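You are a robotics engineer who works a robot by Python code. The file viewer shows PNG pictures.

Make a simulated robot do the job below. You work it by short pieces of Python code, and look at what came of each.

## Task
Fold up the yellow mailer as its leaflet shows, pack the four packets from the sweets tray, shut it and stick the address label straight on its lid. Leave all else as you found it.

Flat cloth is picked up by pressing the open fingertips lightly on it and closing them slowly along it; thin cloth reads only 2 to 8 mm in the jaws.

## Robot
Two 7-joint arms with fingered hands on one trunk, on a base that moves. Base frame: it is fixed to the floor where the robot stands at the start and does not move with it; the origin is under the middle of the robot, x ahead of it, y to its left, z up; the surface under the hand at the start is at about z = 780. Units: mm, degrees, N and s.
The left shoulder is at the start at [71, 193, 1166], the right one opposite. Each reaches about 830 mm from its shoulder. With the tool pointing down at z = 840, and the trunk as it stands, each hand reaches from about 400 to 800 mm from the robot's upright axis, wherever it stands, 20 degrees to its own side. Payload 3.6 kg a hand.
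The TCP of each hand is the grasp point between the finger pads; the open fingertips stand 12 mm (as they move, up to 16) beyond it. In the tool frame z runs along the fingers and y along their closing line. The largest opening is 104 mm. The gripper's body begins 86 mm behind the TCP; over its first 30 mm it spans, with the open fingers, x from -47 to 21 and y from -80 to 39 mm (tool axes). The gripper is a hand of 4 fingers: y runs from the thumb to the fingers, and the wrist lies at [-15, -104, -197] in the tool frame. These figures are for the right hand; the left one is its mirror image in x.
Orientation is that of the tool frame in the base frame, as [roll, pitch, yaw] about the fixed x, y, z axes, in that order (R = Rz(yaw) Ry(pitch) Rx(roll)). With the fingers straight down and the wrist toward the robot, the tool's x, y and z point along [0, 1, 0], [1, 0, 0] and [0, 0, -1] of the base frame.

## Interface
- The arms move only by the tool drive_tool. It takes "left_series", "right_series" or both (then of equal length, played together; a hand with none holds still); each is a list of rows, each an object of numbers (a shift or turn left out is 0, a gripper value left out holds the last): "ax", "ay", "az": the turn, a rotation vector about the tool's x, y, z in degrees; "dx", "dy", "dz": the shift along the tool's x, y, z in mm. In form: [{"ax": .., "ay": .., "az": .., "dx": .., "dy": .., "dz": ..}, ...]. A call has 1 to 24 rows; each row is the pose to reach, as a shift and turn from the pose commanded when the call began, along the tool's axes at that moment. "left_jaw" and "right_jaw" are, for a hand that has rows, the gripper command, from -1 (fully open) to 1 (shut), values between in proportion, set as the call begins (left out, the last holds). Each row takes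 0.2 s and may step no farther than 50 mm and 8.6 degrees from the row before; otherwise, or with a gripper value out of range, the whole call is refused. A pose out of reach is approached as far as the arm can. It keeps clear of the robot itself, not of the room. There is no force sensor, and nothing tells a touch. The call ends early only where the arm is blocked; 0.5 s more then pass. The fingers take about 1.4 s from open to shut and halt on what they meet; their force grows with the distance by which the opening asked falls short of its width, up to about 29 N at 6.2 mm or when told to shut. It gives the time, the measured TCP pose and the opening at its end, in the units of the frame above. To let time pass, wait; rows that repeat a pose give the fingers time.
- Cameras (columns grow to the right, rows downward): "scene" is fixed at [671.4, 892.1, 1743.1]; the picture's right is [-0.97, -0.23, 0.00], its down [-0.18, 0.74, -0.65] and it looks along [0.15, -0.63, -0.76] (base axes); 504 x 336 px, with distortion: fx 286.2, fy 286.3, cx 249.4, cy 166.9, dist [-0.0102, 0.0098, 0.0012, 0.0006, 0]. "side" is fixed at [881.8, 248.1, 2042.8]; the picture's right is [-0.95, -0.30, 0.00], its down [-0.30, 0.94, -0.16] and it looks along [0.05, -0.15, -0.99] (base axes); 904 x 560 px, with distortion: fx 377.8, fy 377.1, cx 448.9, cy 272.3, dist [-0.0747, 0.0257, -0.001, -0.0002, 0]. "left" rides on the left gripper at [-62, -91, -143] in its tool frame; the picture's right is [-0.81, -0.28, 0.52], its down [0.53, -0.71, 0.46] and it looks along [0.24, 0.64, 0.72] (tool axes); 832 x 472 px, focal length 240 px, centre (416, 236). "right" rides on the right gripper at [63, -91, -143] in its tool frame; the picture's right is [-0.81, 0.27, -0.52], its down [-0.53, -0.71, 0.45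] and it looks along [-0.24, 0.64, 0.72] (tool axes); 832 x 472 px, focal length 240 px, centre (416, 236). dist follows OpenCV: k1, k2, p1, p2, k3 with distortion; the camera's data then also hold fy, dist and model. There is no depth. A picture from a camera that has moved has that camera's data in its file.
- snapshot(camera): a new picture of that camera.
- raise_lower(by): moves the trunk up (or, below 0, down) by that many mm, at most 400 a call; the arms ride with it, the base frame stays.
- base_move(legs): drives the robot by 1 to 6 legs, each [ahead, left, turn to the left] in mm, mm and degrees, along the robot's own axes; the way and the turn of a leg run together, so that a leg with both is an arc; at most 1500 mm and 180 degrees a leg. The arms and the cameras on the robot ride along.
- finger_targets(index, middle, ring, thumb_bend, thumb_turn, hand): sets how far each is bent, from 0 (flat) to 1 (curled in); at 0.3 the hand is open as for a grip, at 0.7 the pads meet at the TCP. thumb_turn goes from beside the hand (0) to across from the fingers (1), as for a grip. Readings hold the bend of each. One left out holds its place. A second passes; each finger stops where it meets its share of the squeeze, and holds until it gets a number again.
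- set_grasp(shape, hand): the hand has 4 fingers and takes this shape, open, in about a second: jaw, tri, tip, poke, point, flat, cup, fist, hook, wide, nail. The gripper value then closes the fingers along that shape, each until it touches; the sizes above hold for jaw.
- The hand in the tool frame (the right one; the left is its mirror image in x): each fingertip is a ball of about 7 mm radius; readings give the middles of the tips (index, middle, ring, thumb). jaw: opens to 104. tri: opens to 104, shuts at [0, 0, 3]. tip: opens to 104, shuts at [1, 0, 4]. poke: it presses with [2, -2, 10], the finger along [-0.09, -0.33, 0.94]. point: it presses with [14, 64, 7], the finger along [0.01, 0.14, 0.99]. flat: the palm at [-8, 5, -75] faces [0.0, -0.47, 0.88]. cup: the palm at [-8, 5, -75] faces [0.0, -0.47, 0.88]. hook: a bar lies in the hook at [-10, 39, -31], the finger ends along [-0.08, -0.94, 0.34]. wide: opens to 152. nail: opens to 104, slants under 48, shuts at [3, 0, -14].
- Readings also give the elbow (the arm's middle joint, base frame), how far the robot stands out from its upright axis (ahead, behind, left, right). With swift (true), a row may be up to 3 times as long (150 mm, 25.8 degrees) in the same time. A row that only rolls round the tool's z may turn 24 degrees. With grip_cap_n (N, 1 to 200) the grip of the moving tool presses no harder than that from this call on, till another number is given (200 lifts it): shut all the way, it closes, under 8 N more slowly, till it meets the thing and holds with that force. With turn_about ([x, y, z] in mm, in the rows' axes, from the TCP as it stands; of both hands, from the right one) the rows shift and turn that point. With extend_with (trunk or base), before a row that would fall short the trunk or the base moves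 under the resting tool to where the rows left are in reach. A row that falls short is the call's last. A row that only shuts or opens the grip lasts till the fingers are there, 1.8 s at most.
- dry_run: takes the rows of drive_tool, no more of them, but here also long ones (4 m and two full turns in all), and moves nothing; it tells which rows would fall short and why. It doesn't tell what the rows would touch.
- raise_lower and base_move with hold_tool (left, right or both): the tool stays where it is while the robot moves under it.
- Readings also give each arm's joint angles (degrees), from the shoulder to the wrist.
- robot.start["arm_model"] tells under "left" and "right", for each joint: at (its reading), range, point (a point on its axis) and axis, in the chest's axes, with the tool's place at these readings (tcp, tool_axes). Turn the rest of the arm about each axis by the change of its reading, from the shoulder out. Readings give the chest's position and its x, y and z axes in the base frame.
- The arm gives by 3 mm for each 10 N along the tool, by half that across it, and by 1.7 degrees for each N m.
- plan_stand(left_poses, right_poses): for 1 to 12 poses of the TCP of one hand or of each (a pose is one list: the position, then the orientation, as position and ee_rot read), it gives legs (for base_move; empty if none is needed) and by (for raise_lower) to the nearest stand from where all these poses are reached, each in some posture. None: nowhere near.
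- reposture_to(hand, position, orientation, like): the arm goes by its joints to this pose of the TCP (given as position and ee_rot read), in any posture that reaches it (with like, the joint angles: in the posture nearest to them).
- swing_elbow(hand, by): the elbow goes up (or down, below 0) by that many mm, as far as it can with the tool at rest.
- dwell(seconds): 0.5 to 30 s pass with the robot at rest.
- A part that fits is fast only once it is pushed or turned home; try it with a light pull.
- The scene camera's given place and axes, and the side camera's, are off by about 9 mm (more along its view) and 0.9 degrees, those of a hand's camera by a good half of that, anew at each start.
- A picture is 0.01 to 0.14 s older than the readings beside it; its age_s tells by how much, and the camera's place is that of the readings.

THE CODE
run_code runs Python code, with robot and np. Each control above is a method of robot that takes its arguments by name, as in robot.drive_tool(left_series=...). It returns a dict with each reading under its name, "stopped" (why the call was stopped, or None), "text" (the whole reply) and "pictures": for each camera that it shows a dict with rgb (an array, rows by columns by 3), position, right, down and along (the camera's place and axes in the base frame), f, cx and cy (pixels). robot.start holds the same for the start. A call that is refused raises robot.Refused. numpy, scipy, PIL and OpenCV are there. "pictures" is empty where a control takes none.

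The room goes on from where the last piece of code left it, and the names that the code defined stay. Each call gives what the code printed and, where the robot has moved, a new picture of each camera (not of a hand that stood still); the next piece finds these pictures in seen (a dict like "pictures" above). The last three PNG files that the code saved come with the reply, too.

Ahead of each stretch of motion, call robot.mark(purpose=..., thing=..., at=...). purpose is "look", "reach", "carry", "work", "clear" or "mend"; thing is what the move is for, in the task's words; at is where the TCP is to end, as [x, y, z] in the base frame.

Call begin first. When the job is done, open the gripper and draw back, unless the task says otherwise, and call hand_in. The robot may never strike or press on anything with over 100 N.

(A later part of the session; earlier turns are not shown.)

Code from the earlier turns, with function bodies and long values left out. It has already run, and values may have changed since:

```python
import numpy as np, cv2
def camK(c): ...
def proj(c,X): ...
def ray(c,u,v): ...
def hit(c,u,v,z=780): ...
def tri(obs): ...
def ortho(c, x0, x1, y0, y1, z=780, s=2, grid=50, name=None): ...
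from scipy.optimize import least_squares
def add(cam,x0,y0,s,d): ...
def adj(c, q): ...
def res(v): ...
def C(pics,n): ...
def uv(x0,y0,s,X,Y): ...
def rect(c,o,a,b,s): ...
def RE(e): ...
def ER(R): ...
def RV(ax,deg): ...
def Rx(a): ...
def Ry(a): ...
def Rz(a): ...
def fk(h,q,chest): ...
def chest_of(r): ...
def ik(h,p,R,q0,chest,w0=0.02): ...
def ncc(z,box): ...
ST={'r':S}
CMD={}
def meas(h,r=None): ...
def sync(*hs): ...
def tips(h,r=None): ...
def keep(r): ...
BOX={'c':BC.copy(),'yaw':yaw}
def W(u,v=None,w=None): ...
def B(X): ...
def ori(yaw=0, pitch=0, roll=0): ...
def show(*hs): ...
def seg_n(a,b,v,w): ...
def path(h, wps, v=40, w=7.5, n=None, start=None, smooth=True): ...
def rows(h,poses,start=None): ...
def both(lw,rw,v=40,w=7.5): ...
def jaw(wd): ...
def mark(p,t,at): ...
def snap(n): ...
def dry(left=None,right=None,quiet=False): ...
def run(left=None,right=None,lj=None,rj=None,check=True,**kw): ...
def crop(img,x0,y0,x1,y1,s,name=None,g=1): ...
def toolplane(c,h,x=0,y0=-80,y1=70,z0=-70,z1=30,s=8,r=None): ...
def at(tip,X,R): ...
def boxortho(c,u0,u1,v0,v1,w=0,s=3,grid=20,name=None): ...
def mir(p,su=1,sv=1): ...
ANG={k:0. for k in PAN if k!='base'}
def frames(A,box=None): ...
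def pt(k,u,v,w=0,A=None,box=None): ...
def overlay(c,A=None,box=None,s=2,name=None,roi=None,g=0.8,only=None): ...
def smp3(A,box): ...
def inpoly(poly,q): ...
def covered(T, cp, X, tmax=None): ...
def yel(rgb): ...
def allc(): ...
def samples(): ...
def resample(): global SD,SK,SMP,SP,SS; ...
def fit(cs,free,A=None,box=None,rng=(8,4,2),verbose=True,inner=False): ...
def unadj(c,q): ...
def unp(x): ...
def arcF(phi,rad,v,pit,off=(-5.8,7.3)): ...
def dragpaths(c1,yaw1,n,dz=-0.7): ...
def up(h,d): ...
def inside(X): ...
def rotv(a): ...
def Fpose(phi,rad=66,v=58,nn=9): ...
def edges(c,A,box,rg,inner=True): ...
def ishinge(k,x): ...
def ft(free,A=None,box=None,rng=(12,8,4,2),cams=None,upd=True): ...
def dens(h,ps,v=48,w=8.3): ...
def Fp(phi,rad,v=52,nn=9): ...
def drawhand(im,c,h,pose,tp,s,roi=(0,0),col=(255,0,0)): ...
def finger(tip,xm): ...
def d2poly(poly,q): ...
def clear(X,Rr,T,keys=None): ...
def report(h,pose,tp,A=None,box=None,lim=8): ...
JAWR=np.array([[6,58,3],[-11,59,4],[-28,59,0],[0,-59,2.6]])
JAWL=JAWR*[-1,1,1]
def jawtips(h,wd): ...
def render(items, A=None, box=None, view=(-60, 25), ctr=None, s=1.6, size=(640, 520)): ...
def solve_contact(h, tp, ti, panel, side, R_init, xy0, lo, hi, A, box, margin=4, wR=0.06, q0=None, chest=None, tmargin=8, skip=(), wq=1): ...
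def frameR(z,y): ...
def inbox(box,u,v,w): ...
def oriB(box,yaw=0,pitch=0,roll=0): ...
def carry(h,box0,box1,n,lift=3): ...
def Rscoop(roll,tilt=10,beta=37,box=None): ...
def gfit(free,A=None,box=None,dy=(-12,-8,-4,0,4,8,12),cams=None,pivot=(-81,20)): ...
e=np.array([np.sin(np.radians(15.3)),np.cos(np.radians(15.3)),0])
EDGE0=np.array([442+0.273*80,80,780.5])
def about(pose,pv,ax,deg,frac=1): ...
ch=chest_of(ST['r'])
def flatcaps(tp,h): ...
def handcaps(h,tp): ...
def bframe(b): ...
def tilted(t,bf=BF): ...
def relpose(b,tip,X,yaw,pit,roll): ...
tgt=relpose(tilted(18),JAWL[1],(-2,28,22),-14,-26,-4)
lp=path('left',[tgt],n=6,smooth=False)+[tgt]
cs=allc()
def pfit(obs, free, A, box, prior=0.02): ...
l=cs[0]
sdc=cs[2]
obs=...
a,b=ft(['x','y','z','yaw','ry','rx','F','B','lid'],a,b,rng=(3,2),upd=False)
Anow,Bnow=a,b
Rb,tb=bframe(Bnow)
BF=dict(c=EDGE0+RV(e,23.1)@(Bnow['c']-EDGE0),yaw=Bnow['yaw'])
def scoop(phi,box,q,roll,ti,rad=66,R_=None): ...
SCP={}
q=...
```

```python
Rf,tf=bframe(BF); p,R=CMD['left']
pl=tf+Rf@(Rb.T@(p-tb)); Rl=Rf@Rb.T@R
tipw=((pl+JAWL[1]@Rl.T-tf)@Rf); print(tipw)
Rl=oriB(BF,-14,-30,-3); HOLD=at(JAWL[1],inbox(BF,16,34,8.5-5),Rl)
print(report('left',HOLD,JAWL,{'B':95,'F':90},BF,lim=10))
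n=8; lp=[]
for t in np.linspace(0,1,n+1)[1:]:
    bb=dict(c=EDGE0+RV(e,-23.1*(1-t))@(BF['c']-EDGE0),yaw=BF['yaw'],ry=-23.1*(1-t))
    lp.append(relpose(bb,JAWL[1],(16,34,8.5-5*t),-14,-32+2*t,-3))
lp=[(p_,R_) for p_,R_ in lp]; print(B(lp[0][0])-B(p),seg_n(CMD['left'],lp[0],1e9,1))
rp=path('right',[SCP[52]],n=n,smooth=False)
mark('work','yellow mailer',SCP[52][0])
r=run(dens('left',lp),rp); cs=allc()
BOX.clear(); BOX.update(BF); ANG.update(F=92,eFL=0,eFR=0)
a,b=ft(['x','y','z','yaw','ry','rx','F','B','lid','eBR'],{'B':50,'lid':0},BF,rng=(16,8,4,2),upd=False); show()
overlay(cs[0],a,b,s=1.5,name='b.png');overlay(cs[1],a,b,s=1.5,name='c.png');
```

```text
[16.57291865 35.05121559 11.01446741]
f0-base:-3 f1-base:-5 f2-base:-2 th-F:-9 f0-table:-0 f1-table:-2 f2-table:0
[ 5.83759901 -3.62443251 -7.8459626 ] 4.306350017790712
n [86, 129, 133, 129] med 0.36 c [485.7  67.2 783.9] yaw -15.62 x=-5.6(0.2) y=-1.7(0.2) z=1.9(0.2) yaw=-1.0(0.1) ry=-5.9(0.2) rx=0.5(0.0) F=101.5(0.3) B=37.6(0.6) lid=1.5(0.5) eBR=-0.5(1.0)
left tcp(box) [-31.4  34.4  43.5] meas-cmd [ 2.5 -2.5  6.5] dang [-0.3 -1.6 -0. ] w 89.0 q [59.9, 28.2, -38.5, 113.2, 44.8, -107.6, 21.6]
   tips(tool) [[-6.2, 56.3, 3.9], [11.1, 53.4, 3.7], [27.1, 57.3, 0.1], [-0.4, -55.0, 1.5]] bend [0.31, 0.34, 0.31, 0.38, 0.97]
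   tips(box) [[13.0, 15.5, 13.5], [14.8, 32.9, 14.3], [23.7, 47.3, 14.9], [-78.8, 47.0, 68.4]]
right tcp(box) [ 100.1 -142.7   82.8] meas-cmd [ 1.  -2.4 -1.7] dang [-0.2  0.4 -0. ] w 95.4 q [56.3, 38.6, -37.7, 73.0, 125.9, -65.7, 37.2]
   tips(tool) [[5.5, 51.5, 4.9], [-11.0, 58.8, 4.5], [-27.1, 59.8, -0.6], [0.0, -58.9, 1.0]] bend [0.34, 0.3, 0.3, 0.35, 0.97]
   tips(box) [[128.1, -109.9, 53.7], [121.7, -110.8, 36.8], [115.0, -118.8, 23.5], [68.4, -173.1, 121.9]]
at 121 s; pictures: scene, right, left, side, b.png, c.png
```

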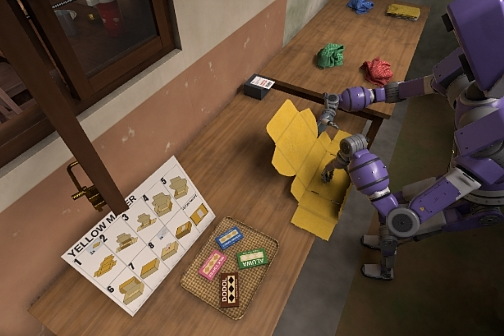

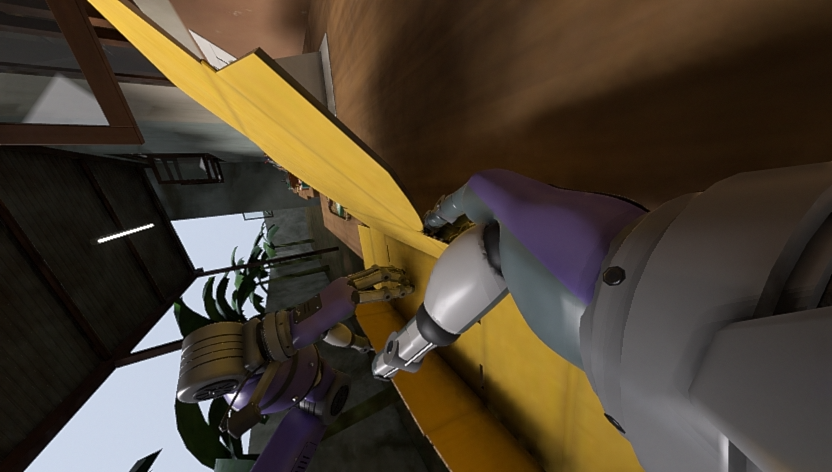

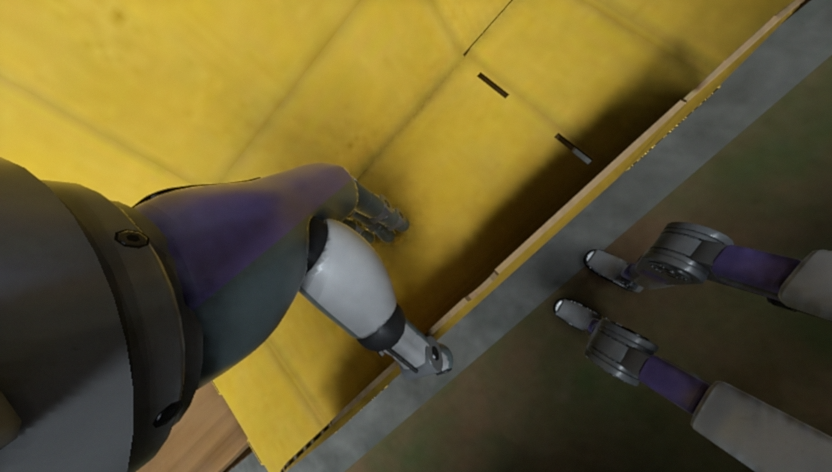

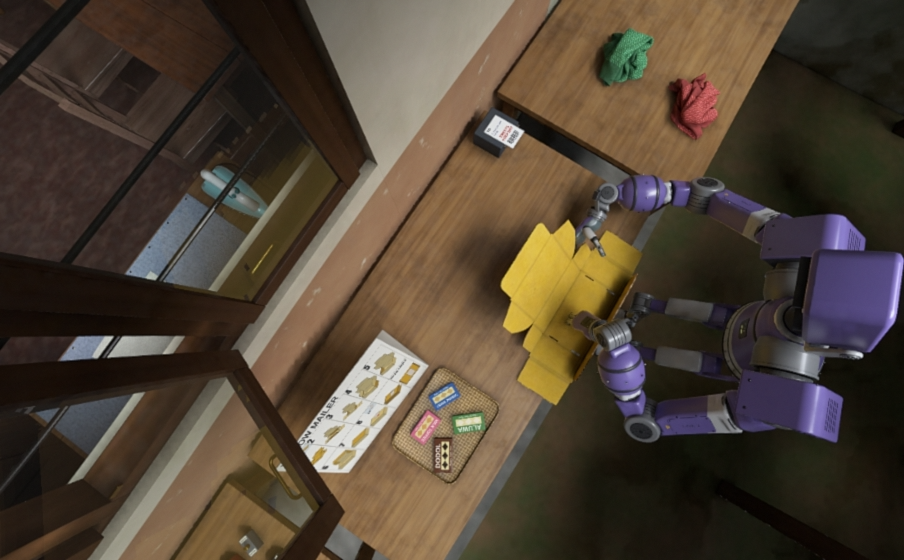

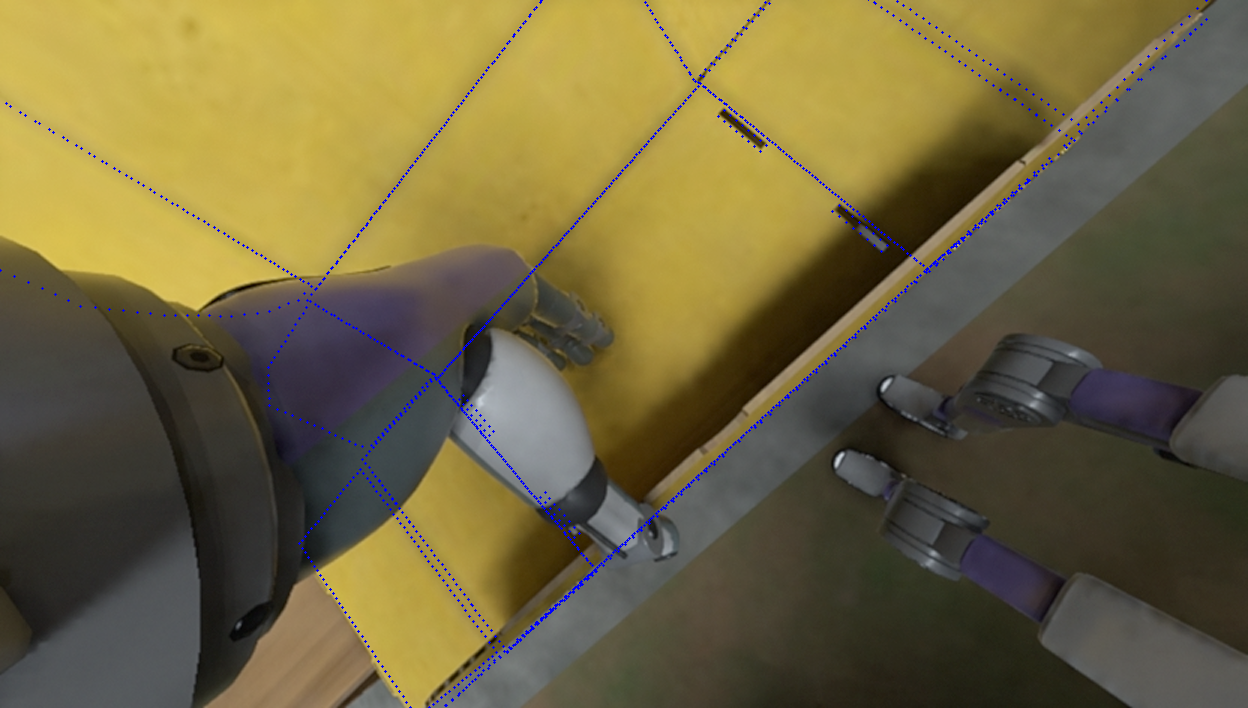

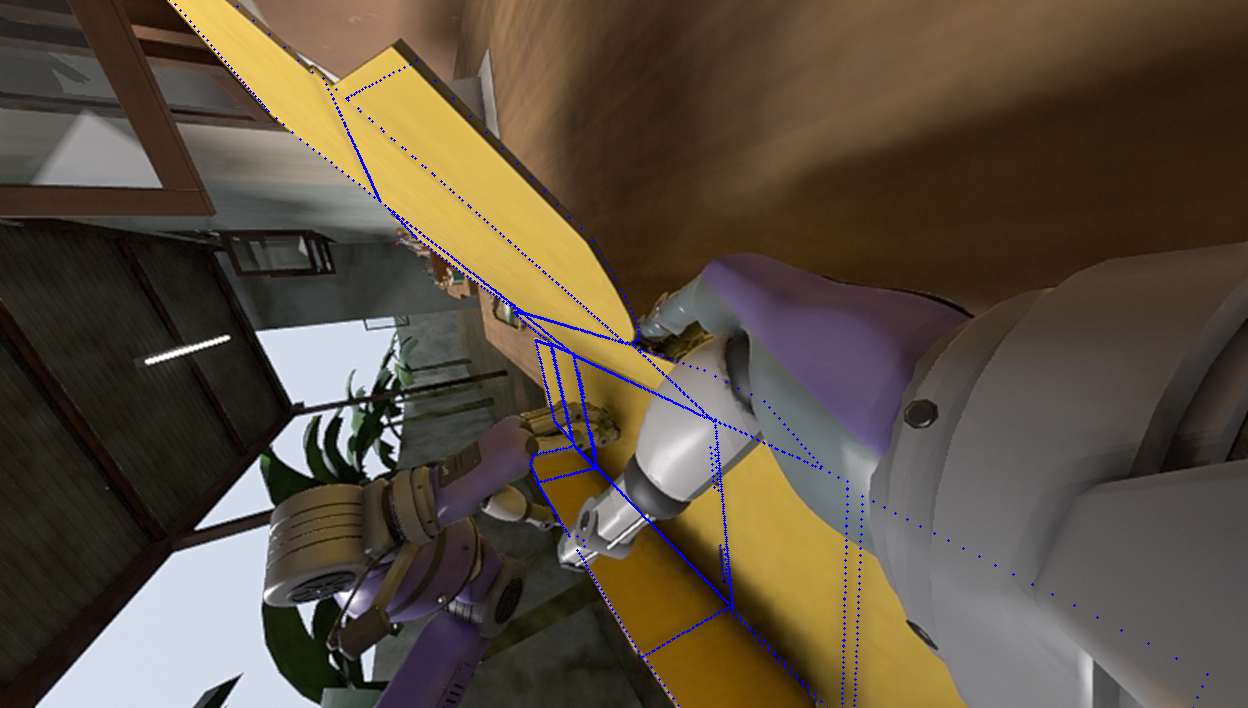

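```python
mark('work','yellow mailer',CMD['left'][0])
r=keep(robot.finger_targets(hand='left',thumb_bend=0.1,thumb_turn=0.1)); cs=allc()
a,b=ft(['x','y','z','yaw','ry','rx','F','B','lid'],{**a,'F':92,'B':42},b,rng=(12,8,4,2),upd=False); show(); print(b)
overlay(cs[1],a,b,s=1.5,name='c.png');
```

```text
n [98, 112, 164, 161] med 0.35 c [487.1  66.3 783.8] yaw -17.63 x=1.4(0.3) y=-0.9(0.2) z=-0.2(0.2) yaw=-2.0(0.0) ry=3.6(0.2) rx=-0.1(0.1) F=90.4(0.3) B=47.3(0.5) lid=-1.6(0.5)
left tcp(box) [-31.6  34.4  40.7] meas-cmd [ 2.3 -2.5  3.7] dang [-0.4 -1.4 -0.2] w 124.1 q [59.8, 28.1, -38.6, 112.6, 44.9, -107.2, 21.1]
   tips(tool) [[-5.5, 55.0, 3.8], [11.1, 53.4, 3.7], [27.3, 57.9, 1.1], [-53.8, -73.7, -16.5]] bend [0.32, 0.34, 0.31, 0.11, 0.64]
   tips(box) [[11.7, 16.2, 11.3], [14.5, 32.6, 11.4], [23.6, 47.0, 10.8], [-99.3, -1.4, 92.9]]
right tcp(box) [ 100.  -141.8   84.1] meas-cmd [ 0.9 -1.5 -0.4] dang [-0.   0.2  0.1] w 94.1 q [56.3, 38.5, -37.6, 73.0, 126.0, -65.8, 37.1]
   tips(tool) [[6.3, 49.5, 4.3], [-11.0, 58.8, 4.5], [-27.1, 59.8, -0.6], [0.0, -58.9, 1.0]] bend [0.37, 0.3, 0.3, 0.35, 0.97]
   tips(box) [[127.7, -110.1, 56.9], [121.6, -109.7, 38.3], [114.9, -117.6, 24.9], [68.2, -172.5, 123.1]]
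{'c': array([487.14827268,  66.27731654, 783.76458171]), 'yaw': np.float64(-17.628359531364417), 'ry': np.float64(-2.217742088103196), 'rx': np.float64(0.4469971610874441)}
at 124 s; pictures: scene, left, side, c.png
```

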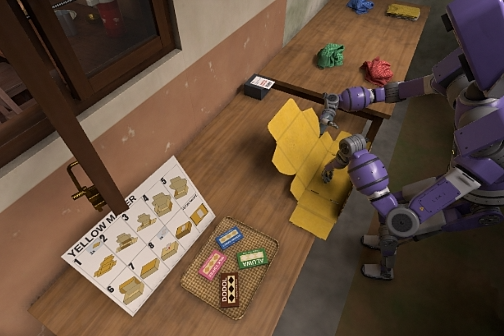

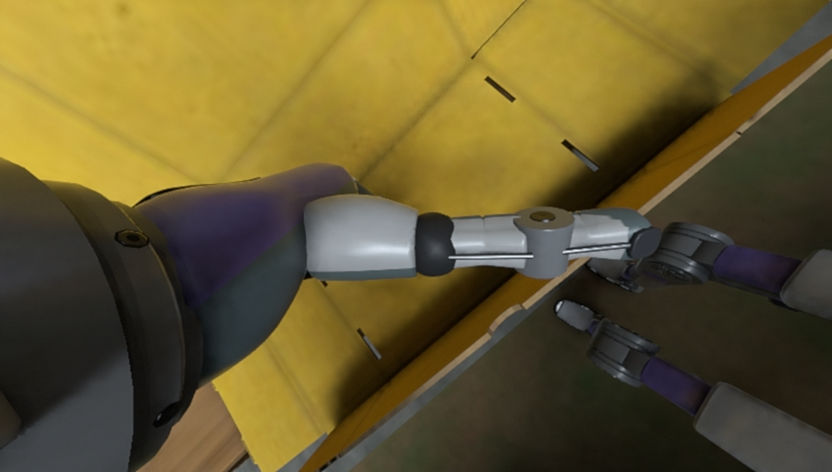

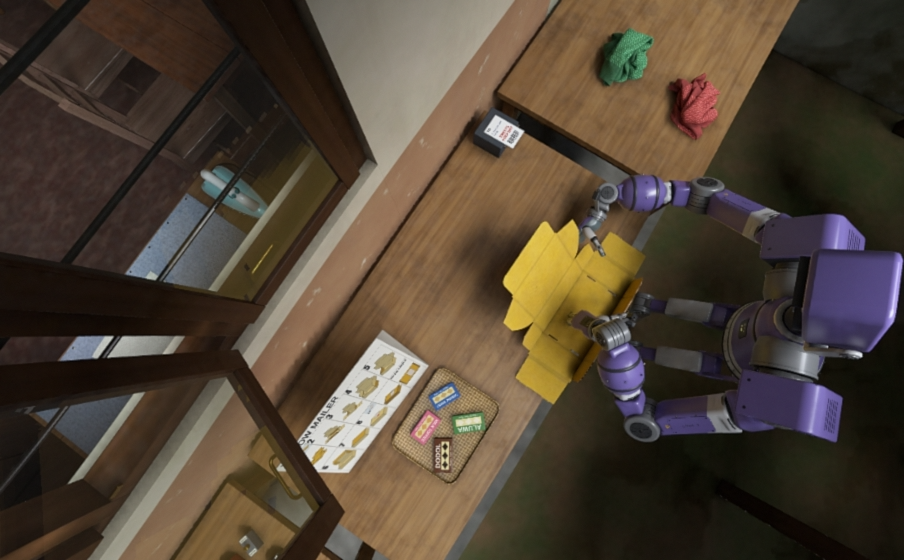

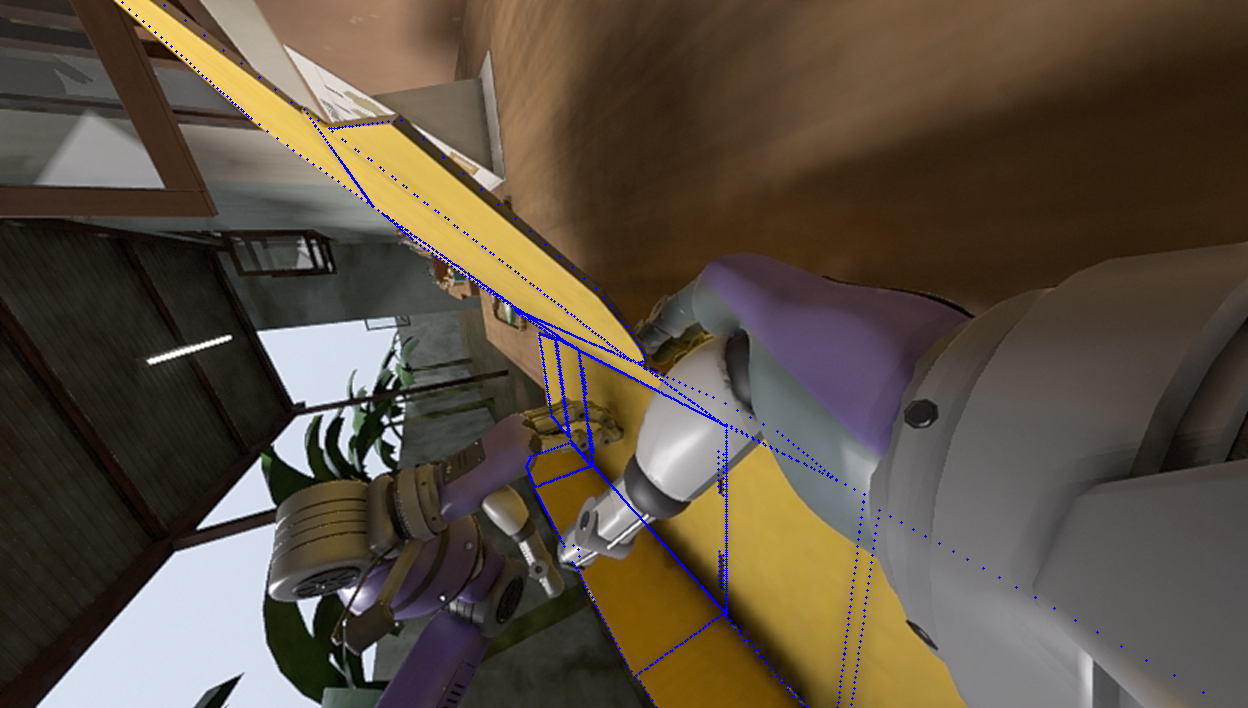

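```python
BF=dict(c=np.array([b['c'][0]-1,b['c'][1],782.]),yaw=b['yaw']-1); BOX.clear(); BOX.update(BF); ANG.update(a)
q=np.array(ST['r']['right_joint angles']); SCP={}
for phi,roll,ti,rad in((50,40,0,68),(60,50,0,68),(70,58,0,68),(80,67,0,68)):
    ps,xy,q,cost=scoop(phi,BF,q,roll,ti,rad); SCP[phi]=ps
rp=path('right',[SCP[60],SCP[70],SCP[80]],v=12,w=6)
lp=[(CMD['left'][0]+[0,0,-2],CMD['left'][1])]
mark('work','yellow mailer',rp[-1][0])
r=run(lp,rp); cs=allc()
a,b=ft(['x','y','z','yaw','ry','rx','F','B','lid'],{'B':76,'lid':0},BF,rng=(20,12,8,4,2),upd=False); show(); print(b)
overlay(cs[1],a,b,s=1.5,name='c.png');
```

```text
n [85, 207, 169, 157] med 0.38 c [474.9  73.5 782.7] yaw -26.7 x=-11.3(0.2) y=7.3(0.2) z=0.7(0.2) yaw=-8.1(0.1) ry=-0.1(0.1) rx=0.1(0.1) F=89.0(0.2) B=64.2(0.3) lid=-2.9(0.3)
left tcp(box) [-30.8  38.3  38.7] meas-cmd [ 1.5 -0.3  3.7] dang [-0.1 -1.  -0. ] w 148.9 q [60.2, 28.8, -39.5, 112.3, 45.4, -106.5, 21.6]
   tips(tool) [[-5.5, 55.0, 3.8], [10.9, 53.0, 4.6], [27.1, 56.7, 1.0], [-103.8, -49.9, -74.7]] bend [0.32, 0.35, 0.32, 0.01, 0.17]
   tips(box) [[13.5, 23.5, 8.9], [14.3, 40.0, 8.4], [22.0, 55.1, 9.1], [-55.4, -58.5, 132.9]]
right tcp(box) [  59.4 -146.2   74.4] meas-cmd [ 0.4 -2.   0.1] dang [-0.2  0.  -0.6] w 94.2 q [37.6, 39.4, -24.8, 88.3, 125.7, -56.0, 8.5]
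   tips(tool) [[6.0, 48.3, 4.4], [-11.0, 58.8, 4.5], [-27.1, 59.8, -0.6], [0.0, -58.9, 1.0]] bend [0.37, 0.3, 0.3, 0.35, 0.97]
   tips(box) [[94.0, -112.3, 67.9], [98.2, -108.3, 48.8], [98.7, -114.0, 32.9], [14.7, -181.4, 89.5]]
{'c': array([474.85041792,  73.53101792, 782.72290446]), 'yaw': np.float64(-26.704791415860214), 'ry': np.float64(-0.08044080728470383), 'rx': np.float64(0.11286293655501795)}
at 128 s; pictures: scene, right, left, side, c.png
```

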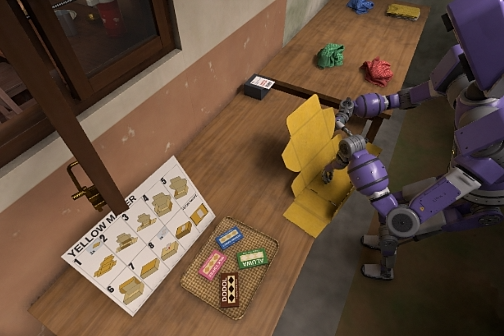

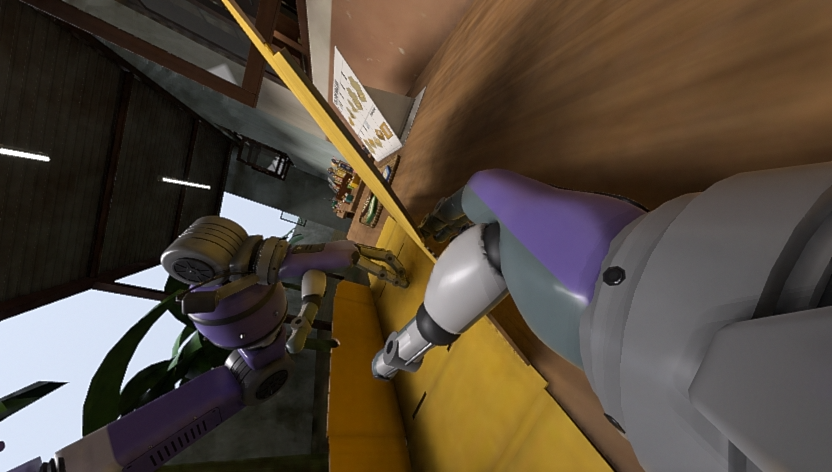

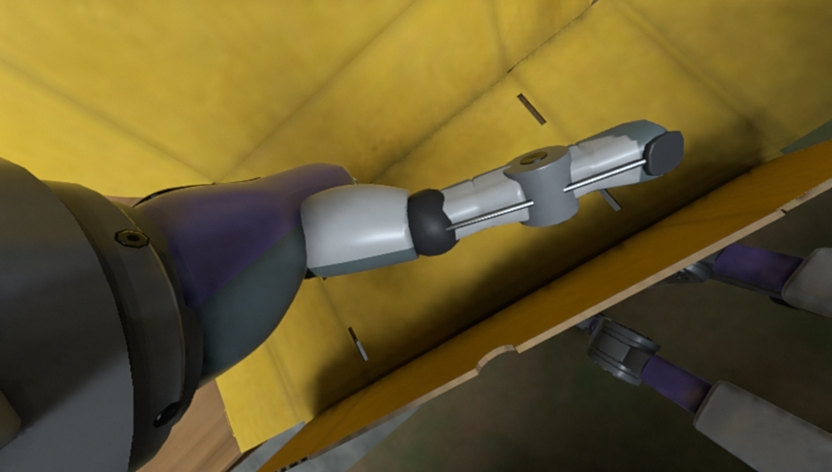

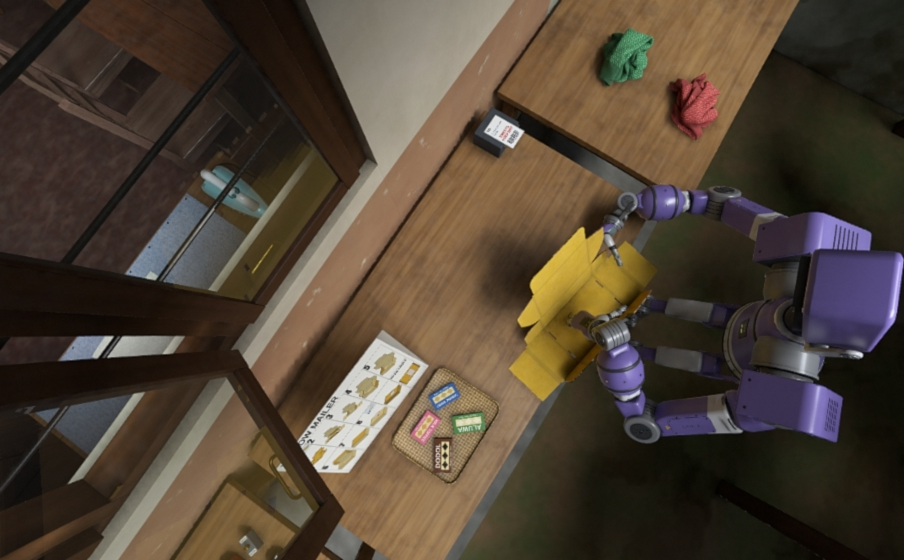

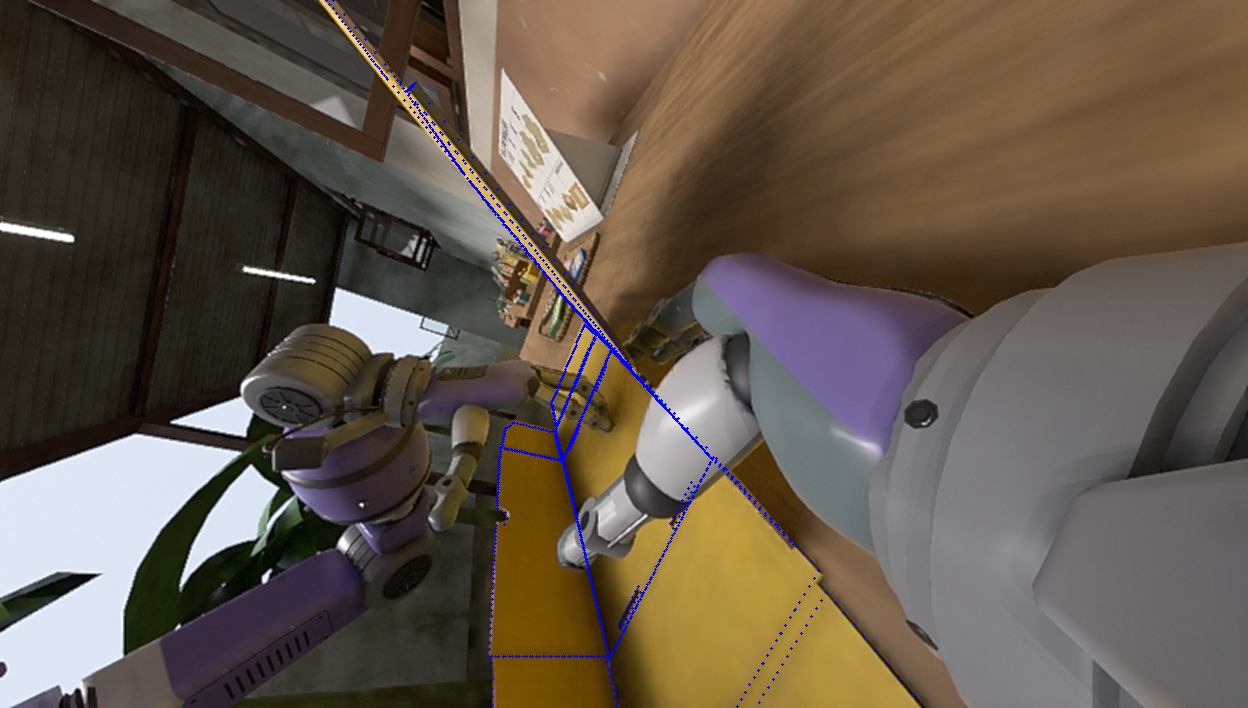

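```python
BOX.clear(); BOX.update(c=np.array([b['c'][0],b['c'][1],782.]),yaw=b['yaw']); ANG.update(a)
q=np.array(ST['r']['right_joint angles'])
ps,xy,q,cost=solve_contact('right',JAWR,0,'B',-1,Rscoop(30,3,38),np.array([158,-110.]),[150,-112],[162,-100],{'B':36,'lid':0},BOX,q0=q,chest=ch,margin=5,tmargin=10)
print(xy,q.round(0),report('right',ps,JAWR,{'B':36,'lid':0},lim=14))
ps2=(ps[0]+Rz(BOX['yaw'])@[14,-6,0],ps[1]); print(report('right',ps2,JAWR,{'B':40,'lid':0},lim=14))
rp=path('right',[ps,ps2],v=14,w=7)
mark('mend','yellow mailer',ps2[0])
r=run(right=rp); cs=allc()
a,b=ft(['x','y','yaw','F','B','lid'],{'B':42,'lid':0},rng=(20,12,8,4,2)); print(report('right',meas('right'),ST['r']['right_fingertips'],lim=14))
```

```text
[ 162.         -109.96138116] [ 47.  49. -37.  91. 125. -52.  60.] f0-B:0 f1-B:-0 f2-B:1 f0-lid:0 f1-lid:11 f0-eBR:5 f1-eBR:0 f2-eBR:1 palm-eBR:8 f0-wR:2 f1-wR:10 f2-table:10
f1-B:13 f1-eBR:13 f2-eBR:13 f2-table:10
n [99, 66, 213, 170] med 0.29 c [475.2  74.3 782. ] yaw -26.73 x=0.4(0.2) y=0.8(0.2) yaw=-0.0(0.0) F=90.1(0.2) B=30.7(0.3) lid=1.0(0.4)
f0-B:1 f1-B:-0 f2-B:7 f0-lid:-4 f1-lid:6 f0-eBR:3 f1-eBR:0 f2-eBR:4 f0-wR:-8 f1-wR:4 f2-table:8
at 133 s; pictures: scene, right, side
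```

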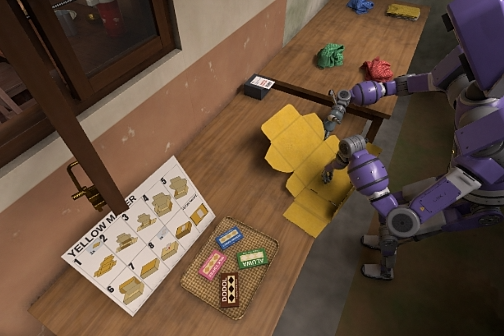

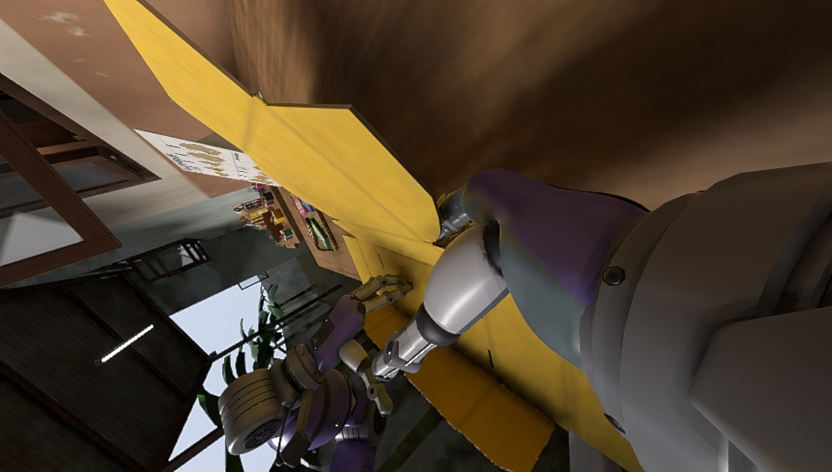

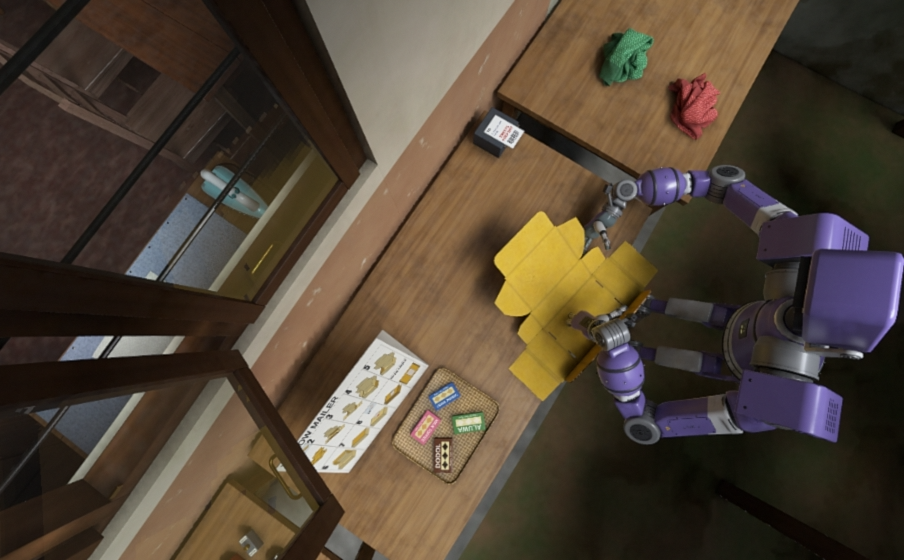

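```python
p,R=CMD['left']
tgt=(W(-35,-10,100),ori(-5,-16,0))
lp=path('left',[(p+[0,0,14],R),tgt],v=25)
mark('mend','yellow mailer',tgt[0])
r=run(left=lp)
r=keep(robot.set_grasp(shape='flat',hand='left')); cs=allc()
a,b=ft(['x','y','yaw','F','B','lid'],rng=(12,8,4,2)); show()
```

```text
n [311, 88, 215, 179] med 0.64 c [481.   70.7 782. ] yaw -26.86 x=5.8(0.2) y=-3.6(0.2) yaw=-0.1(0.0) F=87.2(0.1) B=36.7(0.7) lid=-6.2(1.0)
left tcp(box) [-41.6 -10.7 100.4] meas-cmd [ 0.1 -1.2  0.4] dang [0.2 0.1 0. ] w 0.0 q [67.6, 35.8, -48.2, 131.9, 47.8, -102.8, 36.9]
   tips(tool) [[-11.2, 90.9, -18.7], [10.5, 105.6, -18.6], [31.9, 92.6, -19.5], [-46.9, 53.4, -47.1]] bend [0.03, 0.01, 0.05, 0.32, 0.03]
   tips(box) [[49.6, -29.6, 93.0], [65.5, -9.2, 88.8], [55.1, 13.1, 93.3], [18.6, -62.9, 130.6]]
right tcp(box) [ 137.  -146.2   83.8] meas-cmd [ 0.   0.1 -1.4] dang [ 0.1  0.  -0. ] w 94.5 q [48.5, 49.3, -37.1, 87.1, 126.8, -54.5, 57.9]
   tips(tool) [[5.8, 58.4, 2.6], [-11.0, 58.8, 4.5], [-27.1, 59.8, -0.6], [0.0, -58.9, 1.0]] bend [0.31, 0.3, 0.3, 0.35, 0.97]
   tips(box) [[159.4, -115.9, 38.8], [145.4, -120.3, 30.4], [135.8, -129.9, 20.2], [117.0, -171.7, 133.0]]
at 137 s; pictures: scene, left, side
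```

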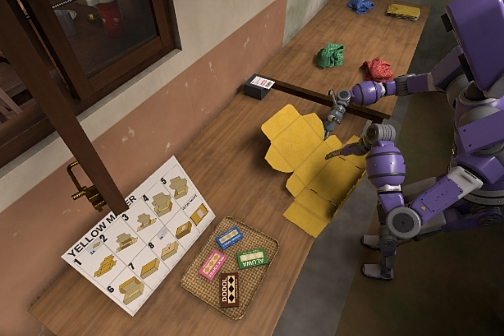

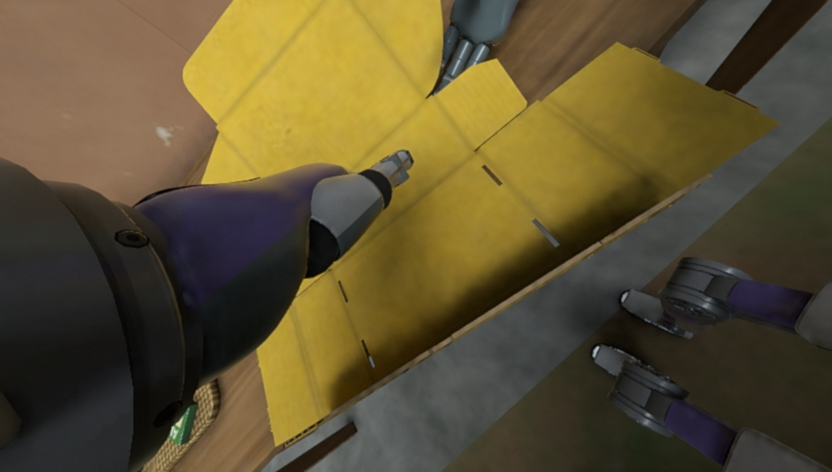

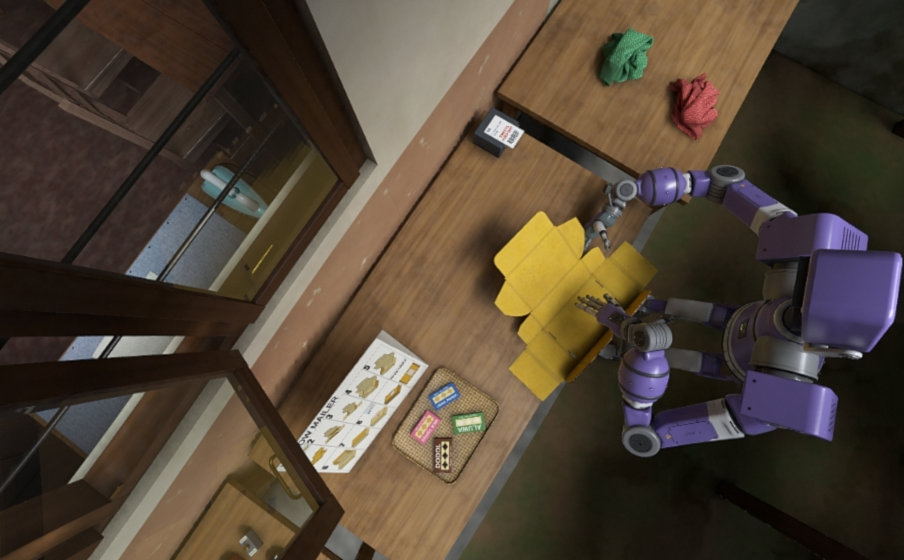

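```python
b=dict(c=np.array([475.2,74.3,782.]),yaw=-26.73)
a,b=ft(['x','y','z','yaw','ry','rx','F','B','lid'],{'B':31,'lid':0,'F':90},b,rng=(6,4,2),upd=False); print(b)
overlay(cs[0],a,b,s=1.5,name='b.png')
FLATL=np.array(ST['r']['left_fingertips'])
TB2=dict(c=np.array([505,60,782.]),yaw=-18)
for u,v,yw,pit in((63,-70,0,-7),(63,-70,0,-10),(58,-70,0,-7),(63,-70,-8,-8),(63,-70,5,-8)):
    ps=at(FLATL[1],inbox(TB2,u,v,8.5),oriB(TB2,yw,pit)); q,e1,_=ik('left',*ps,ST['r']['left_joint angles'],ch)
    print(u,v,yw,pit,q.round(0),round(e1),report('left',ps,FLATL,{'B':127,'F':90,'lid':0},TB2,lim=14))
```

```text
n [129, 103, 199, 156] med 0.33 c [474.8  73.4 781.6] yaw -26.69 x=-0.4(0.3) y=-0.9(0.2) z=-0.4(0.2) yaw=0.0(0.1) ry=0.9(0.2) rx=0.3(0.0) F=89.1(0.5) B=35.1(0.8) lid=-3.1(0.8)
{'c': array([474.75475219,  73.41040353, 781.60115938]), 'yaw': np.float64(-26.6929759189289), 'ry': np.float64(0.9084027663689266), 'rx': np.float64(0.26885457972718396)}
63 -70 0 -7 [ 57.  25. -63. 124.  14. -93.  52.] 0 f0-base:2 f1-base:0 f2-base:2 th-F:9 f0-B:11 f1-B:1 f2-B:9 f0-lid:14 f1-lid:11 f2-lid:13 palm-lid:11 wrist-lid:8 wrist-tuck:-13 f0-table:5 f1-table:3 f2-table:5
63 -70 0 -10 [ 58.  24. -62. 123.  18. -96.  52.] 0 f0-base:3 f1-base:0 f2-base:3 f0-B:10 f1-B:1 f2-B:9 f0-lid:10 f1-lid:7 f2-lid:10 palm-lid:6 wrist-lid:-3 wrist-tuck:-28 f0-table:5 f1-table:3 f2-table:6
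58 -70 0 -7 [ 56.  25. -63. 125.  14. -93.  52.] 0 f0-base:2 f1-base:0 f2-base:2 th-F:5 f1-B:5 f2-B:13 wrist-lid:12 wrist-tuck:-9 f0-table:5 f1-table:3 f2-table:5
63 -70 -8 -8 [ 57.  29. -61. 124.  21. -88.  43.] 0 f0-base:2 f1-base:0 f2-base:3 th-F:11 f0-B:13 f1-B:1 f2-B:7 f1-lid:9 f2-lid:10 palm-lid:7 wrist-lid:3 wrist-tuck:-20 f0-table:5 f1-table:3 f2-table:5
63 -70 5 -8 [ 57.  22. -64. 123.  13. -97.  57.] 0 f0-base:2 f1-base:0 f2-base:3 th-F:13 f0-B:10 f1-B:1 f2-B:11 th-B:14 f0-lid:11 f1-lid:9 f2-lid:13 palm-lid:8 wrist-lid:4 wrist-tuck:-18 th-eBR:12 f0-table:5 f1-table:3 f2-table:5
at 137 s; pictures: b.png
```

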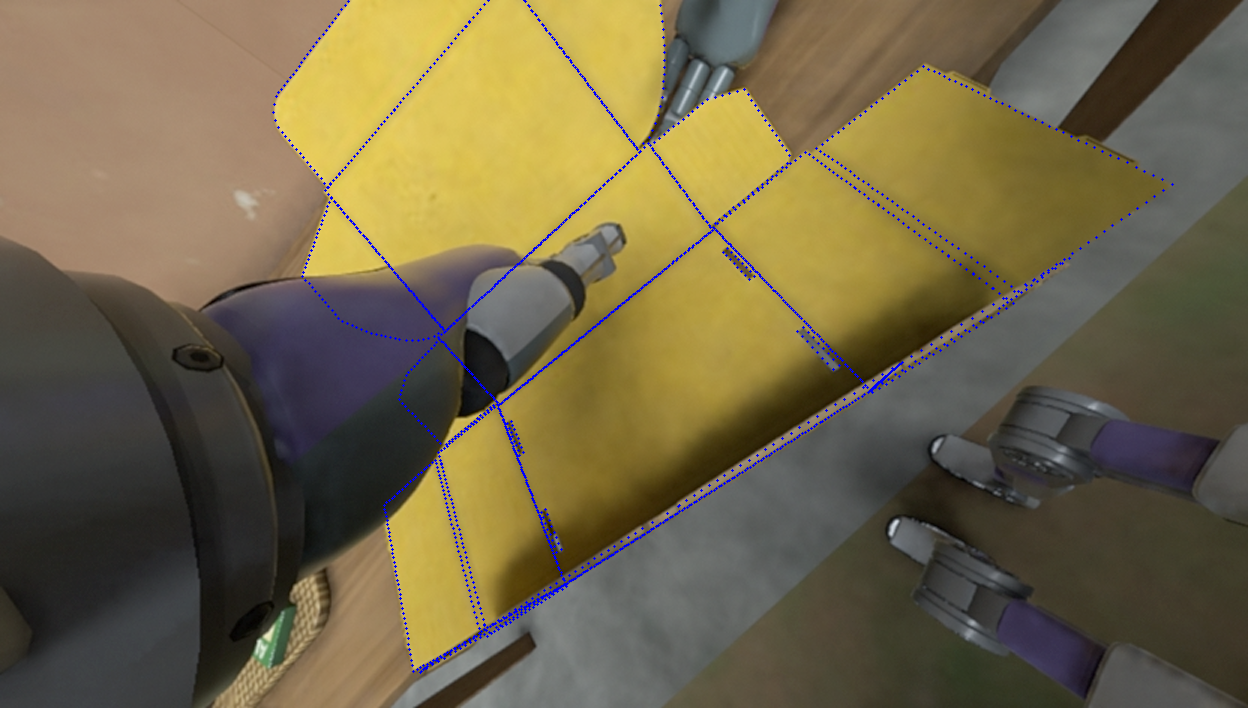

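```python
BOX.update(c=np.array([475,73.5,782.]),yaw=-26.7); ANG.update(B=33,lid=0,F=90,eBR=0)
Rl=ori(4,-8)
lw=[at(FLATL[1],W(62,-80,40),Rl),at(FLATL[1],W(76,-95,11.5),Rl)]
lp=path('left',lw,v=22)
n0=len(lp); X0=W(76,-95,11.5); dd=Rz(BOX['yaw']+8)@[1,0,0]
lp+=[at(FLATL[1],X0+dd*s,Rz(7*s/52)@Rl) for s in(7,16,26,36,45,52)]
p,R=CMD['right']; pv=W(82,-95,0)
rp=[(p,R)]*(n0)+[(pv+Rz(7*s/46)@(p-pv)+dd*s,Rz(7*s/46)@R) for s in(4,13,23,33,41,46)]
for x in lp[:n0]: print(report('left',x,FLATL,lim=6),end='|')
mark('mend','yellow mailer',lp[-1][0])
r=run(lp,rp); cs=allc()
b=dict(c=BOX['c']+dd*33,yaw=-19.5)
a,b=fit(cs[2:],['x','y','yaw'],None,b,rng=(12,6,3)); a,b=ft(['x','y','yaw','F','B','lid'],a,b,rng=(8,4,2)); show(); print(inside(BOX['c']))
overlay(cs[0],s=1.5,name='b.png');
```

```text
|||||||f0-base:5 f1-base:3 f2-base:6 f1-B:4 f1-table:6|n [157, 329] med 0.61 c [496.4  50.5 782. ] yaw -15.81 x=-9.9(0.4) y=-12.4(0.6) yaw=3.7(0.1)
n [189, 34, 183, 220] med 0.53 c [493.4  52.3 782. ] yaw -16.55 x=-3.0(0.2) y=1.7(0.2) yaw=-0.7(0.1) F=93.7(0.2) B=28.2(0.4) lid=-0.3(0.6)
left tcp(box) [ -21.8 -106.     7.9] meas-cmd [-1.2 -0.1  0.1] dang [-0.2  0.2  0.1] w 0.0 q [58.8, 16.4, -64.7, 118.2, 12.3, -97.0, 54.8]
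   tips(tool) [[-10.8, 93.1, -20.6], [9.6, 106.9, -20.8], [31.2, 98.3, -24.3], [-40.4, 57.1, -46.6]] bend [0.02, 0.0, 0.0, 0.7, 0.0]
   tips(box) [[73.5, -115.1, 15.2], [86.8, -94.5, 13.4], [78.4, -73.0, 18.0], [42.0, -145.2, 46.1]]
right tcp(box) [ 145.2 -149.3   83.9] meas-cmd [ 0.7  0.1 -1.3] dang [0.3 0.2 0. ] w 94.4 q [63.6, 38.9, -39.9, 62.6, 125.2, -72.5, 51.7]
   tips(tool) [[5.8, 58.4, 2.6], [-11.0, 58.8, 4.5], [-27.1, 59.8, -0.6], [0.0, -58.9, 1.0]] bend [0.31, 0.3, 0.3, 0.35, 0.97]
   tips(box) [[169.1, -120.1, 38.9], [154.9, -123.7, 30.5], [144.7, -132.7, 20.4], [124.0, -173.8, 133.1]]
35.78219033719
at 142 s; pictures: scene, right, left, side, b.png
```

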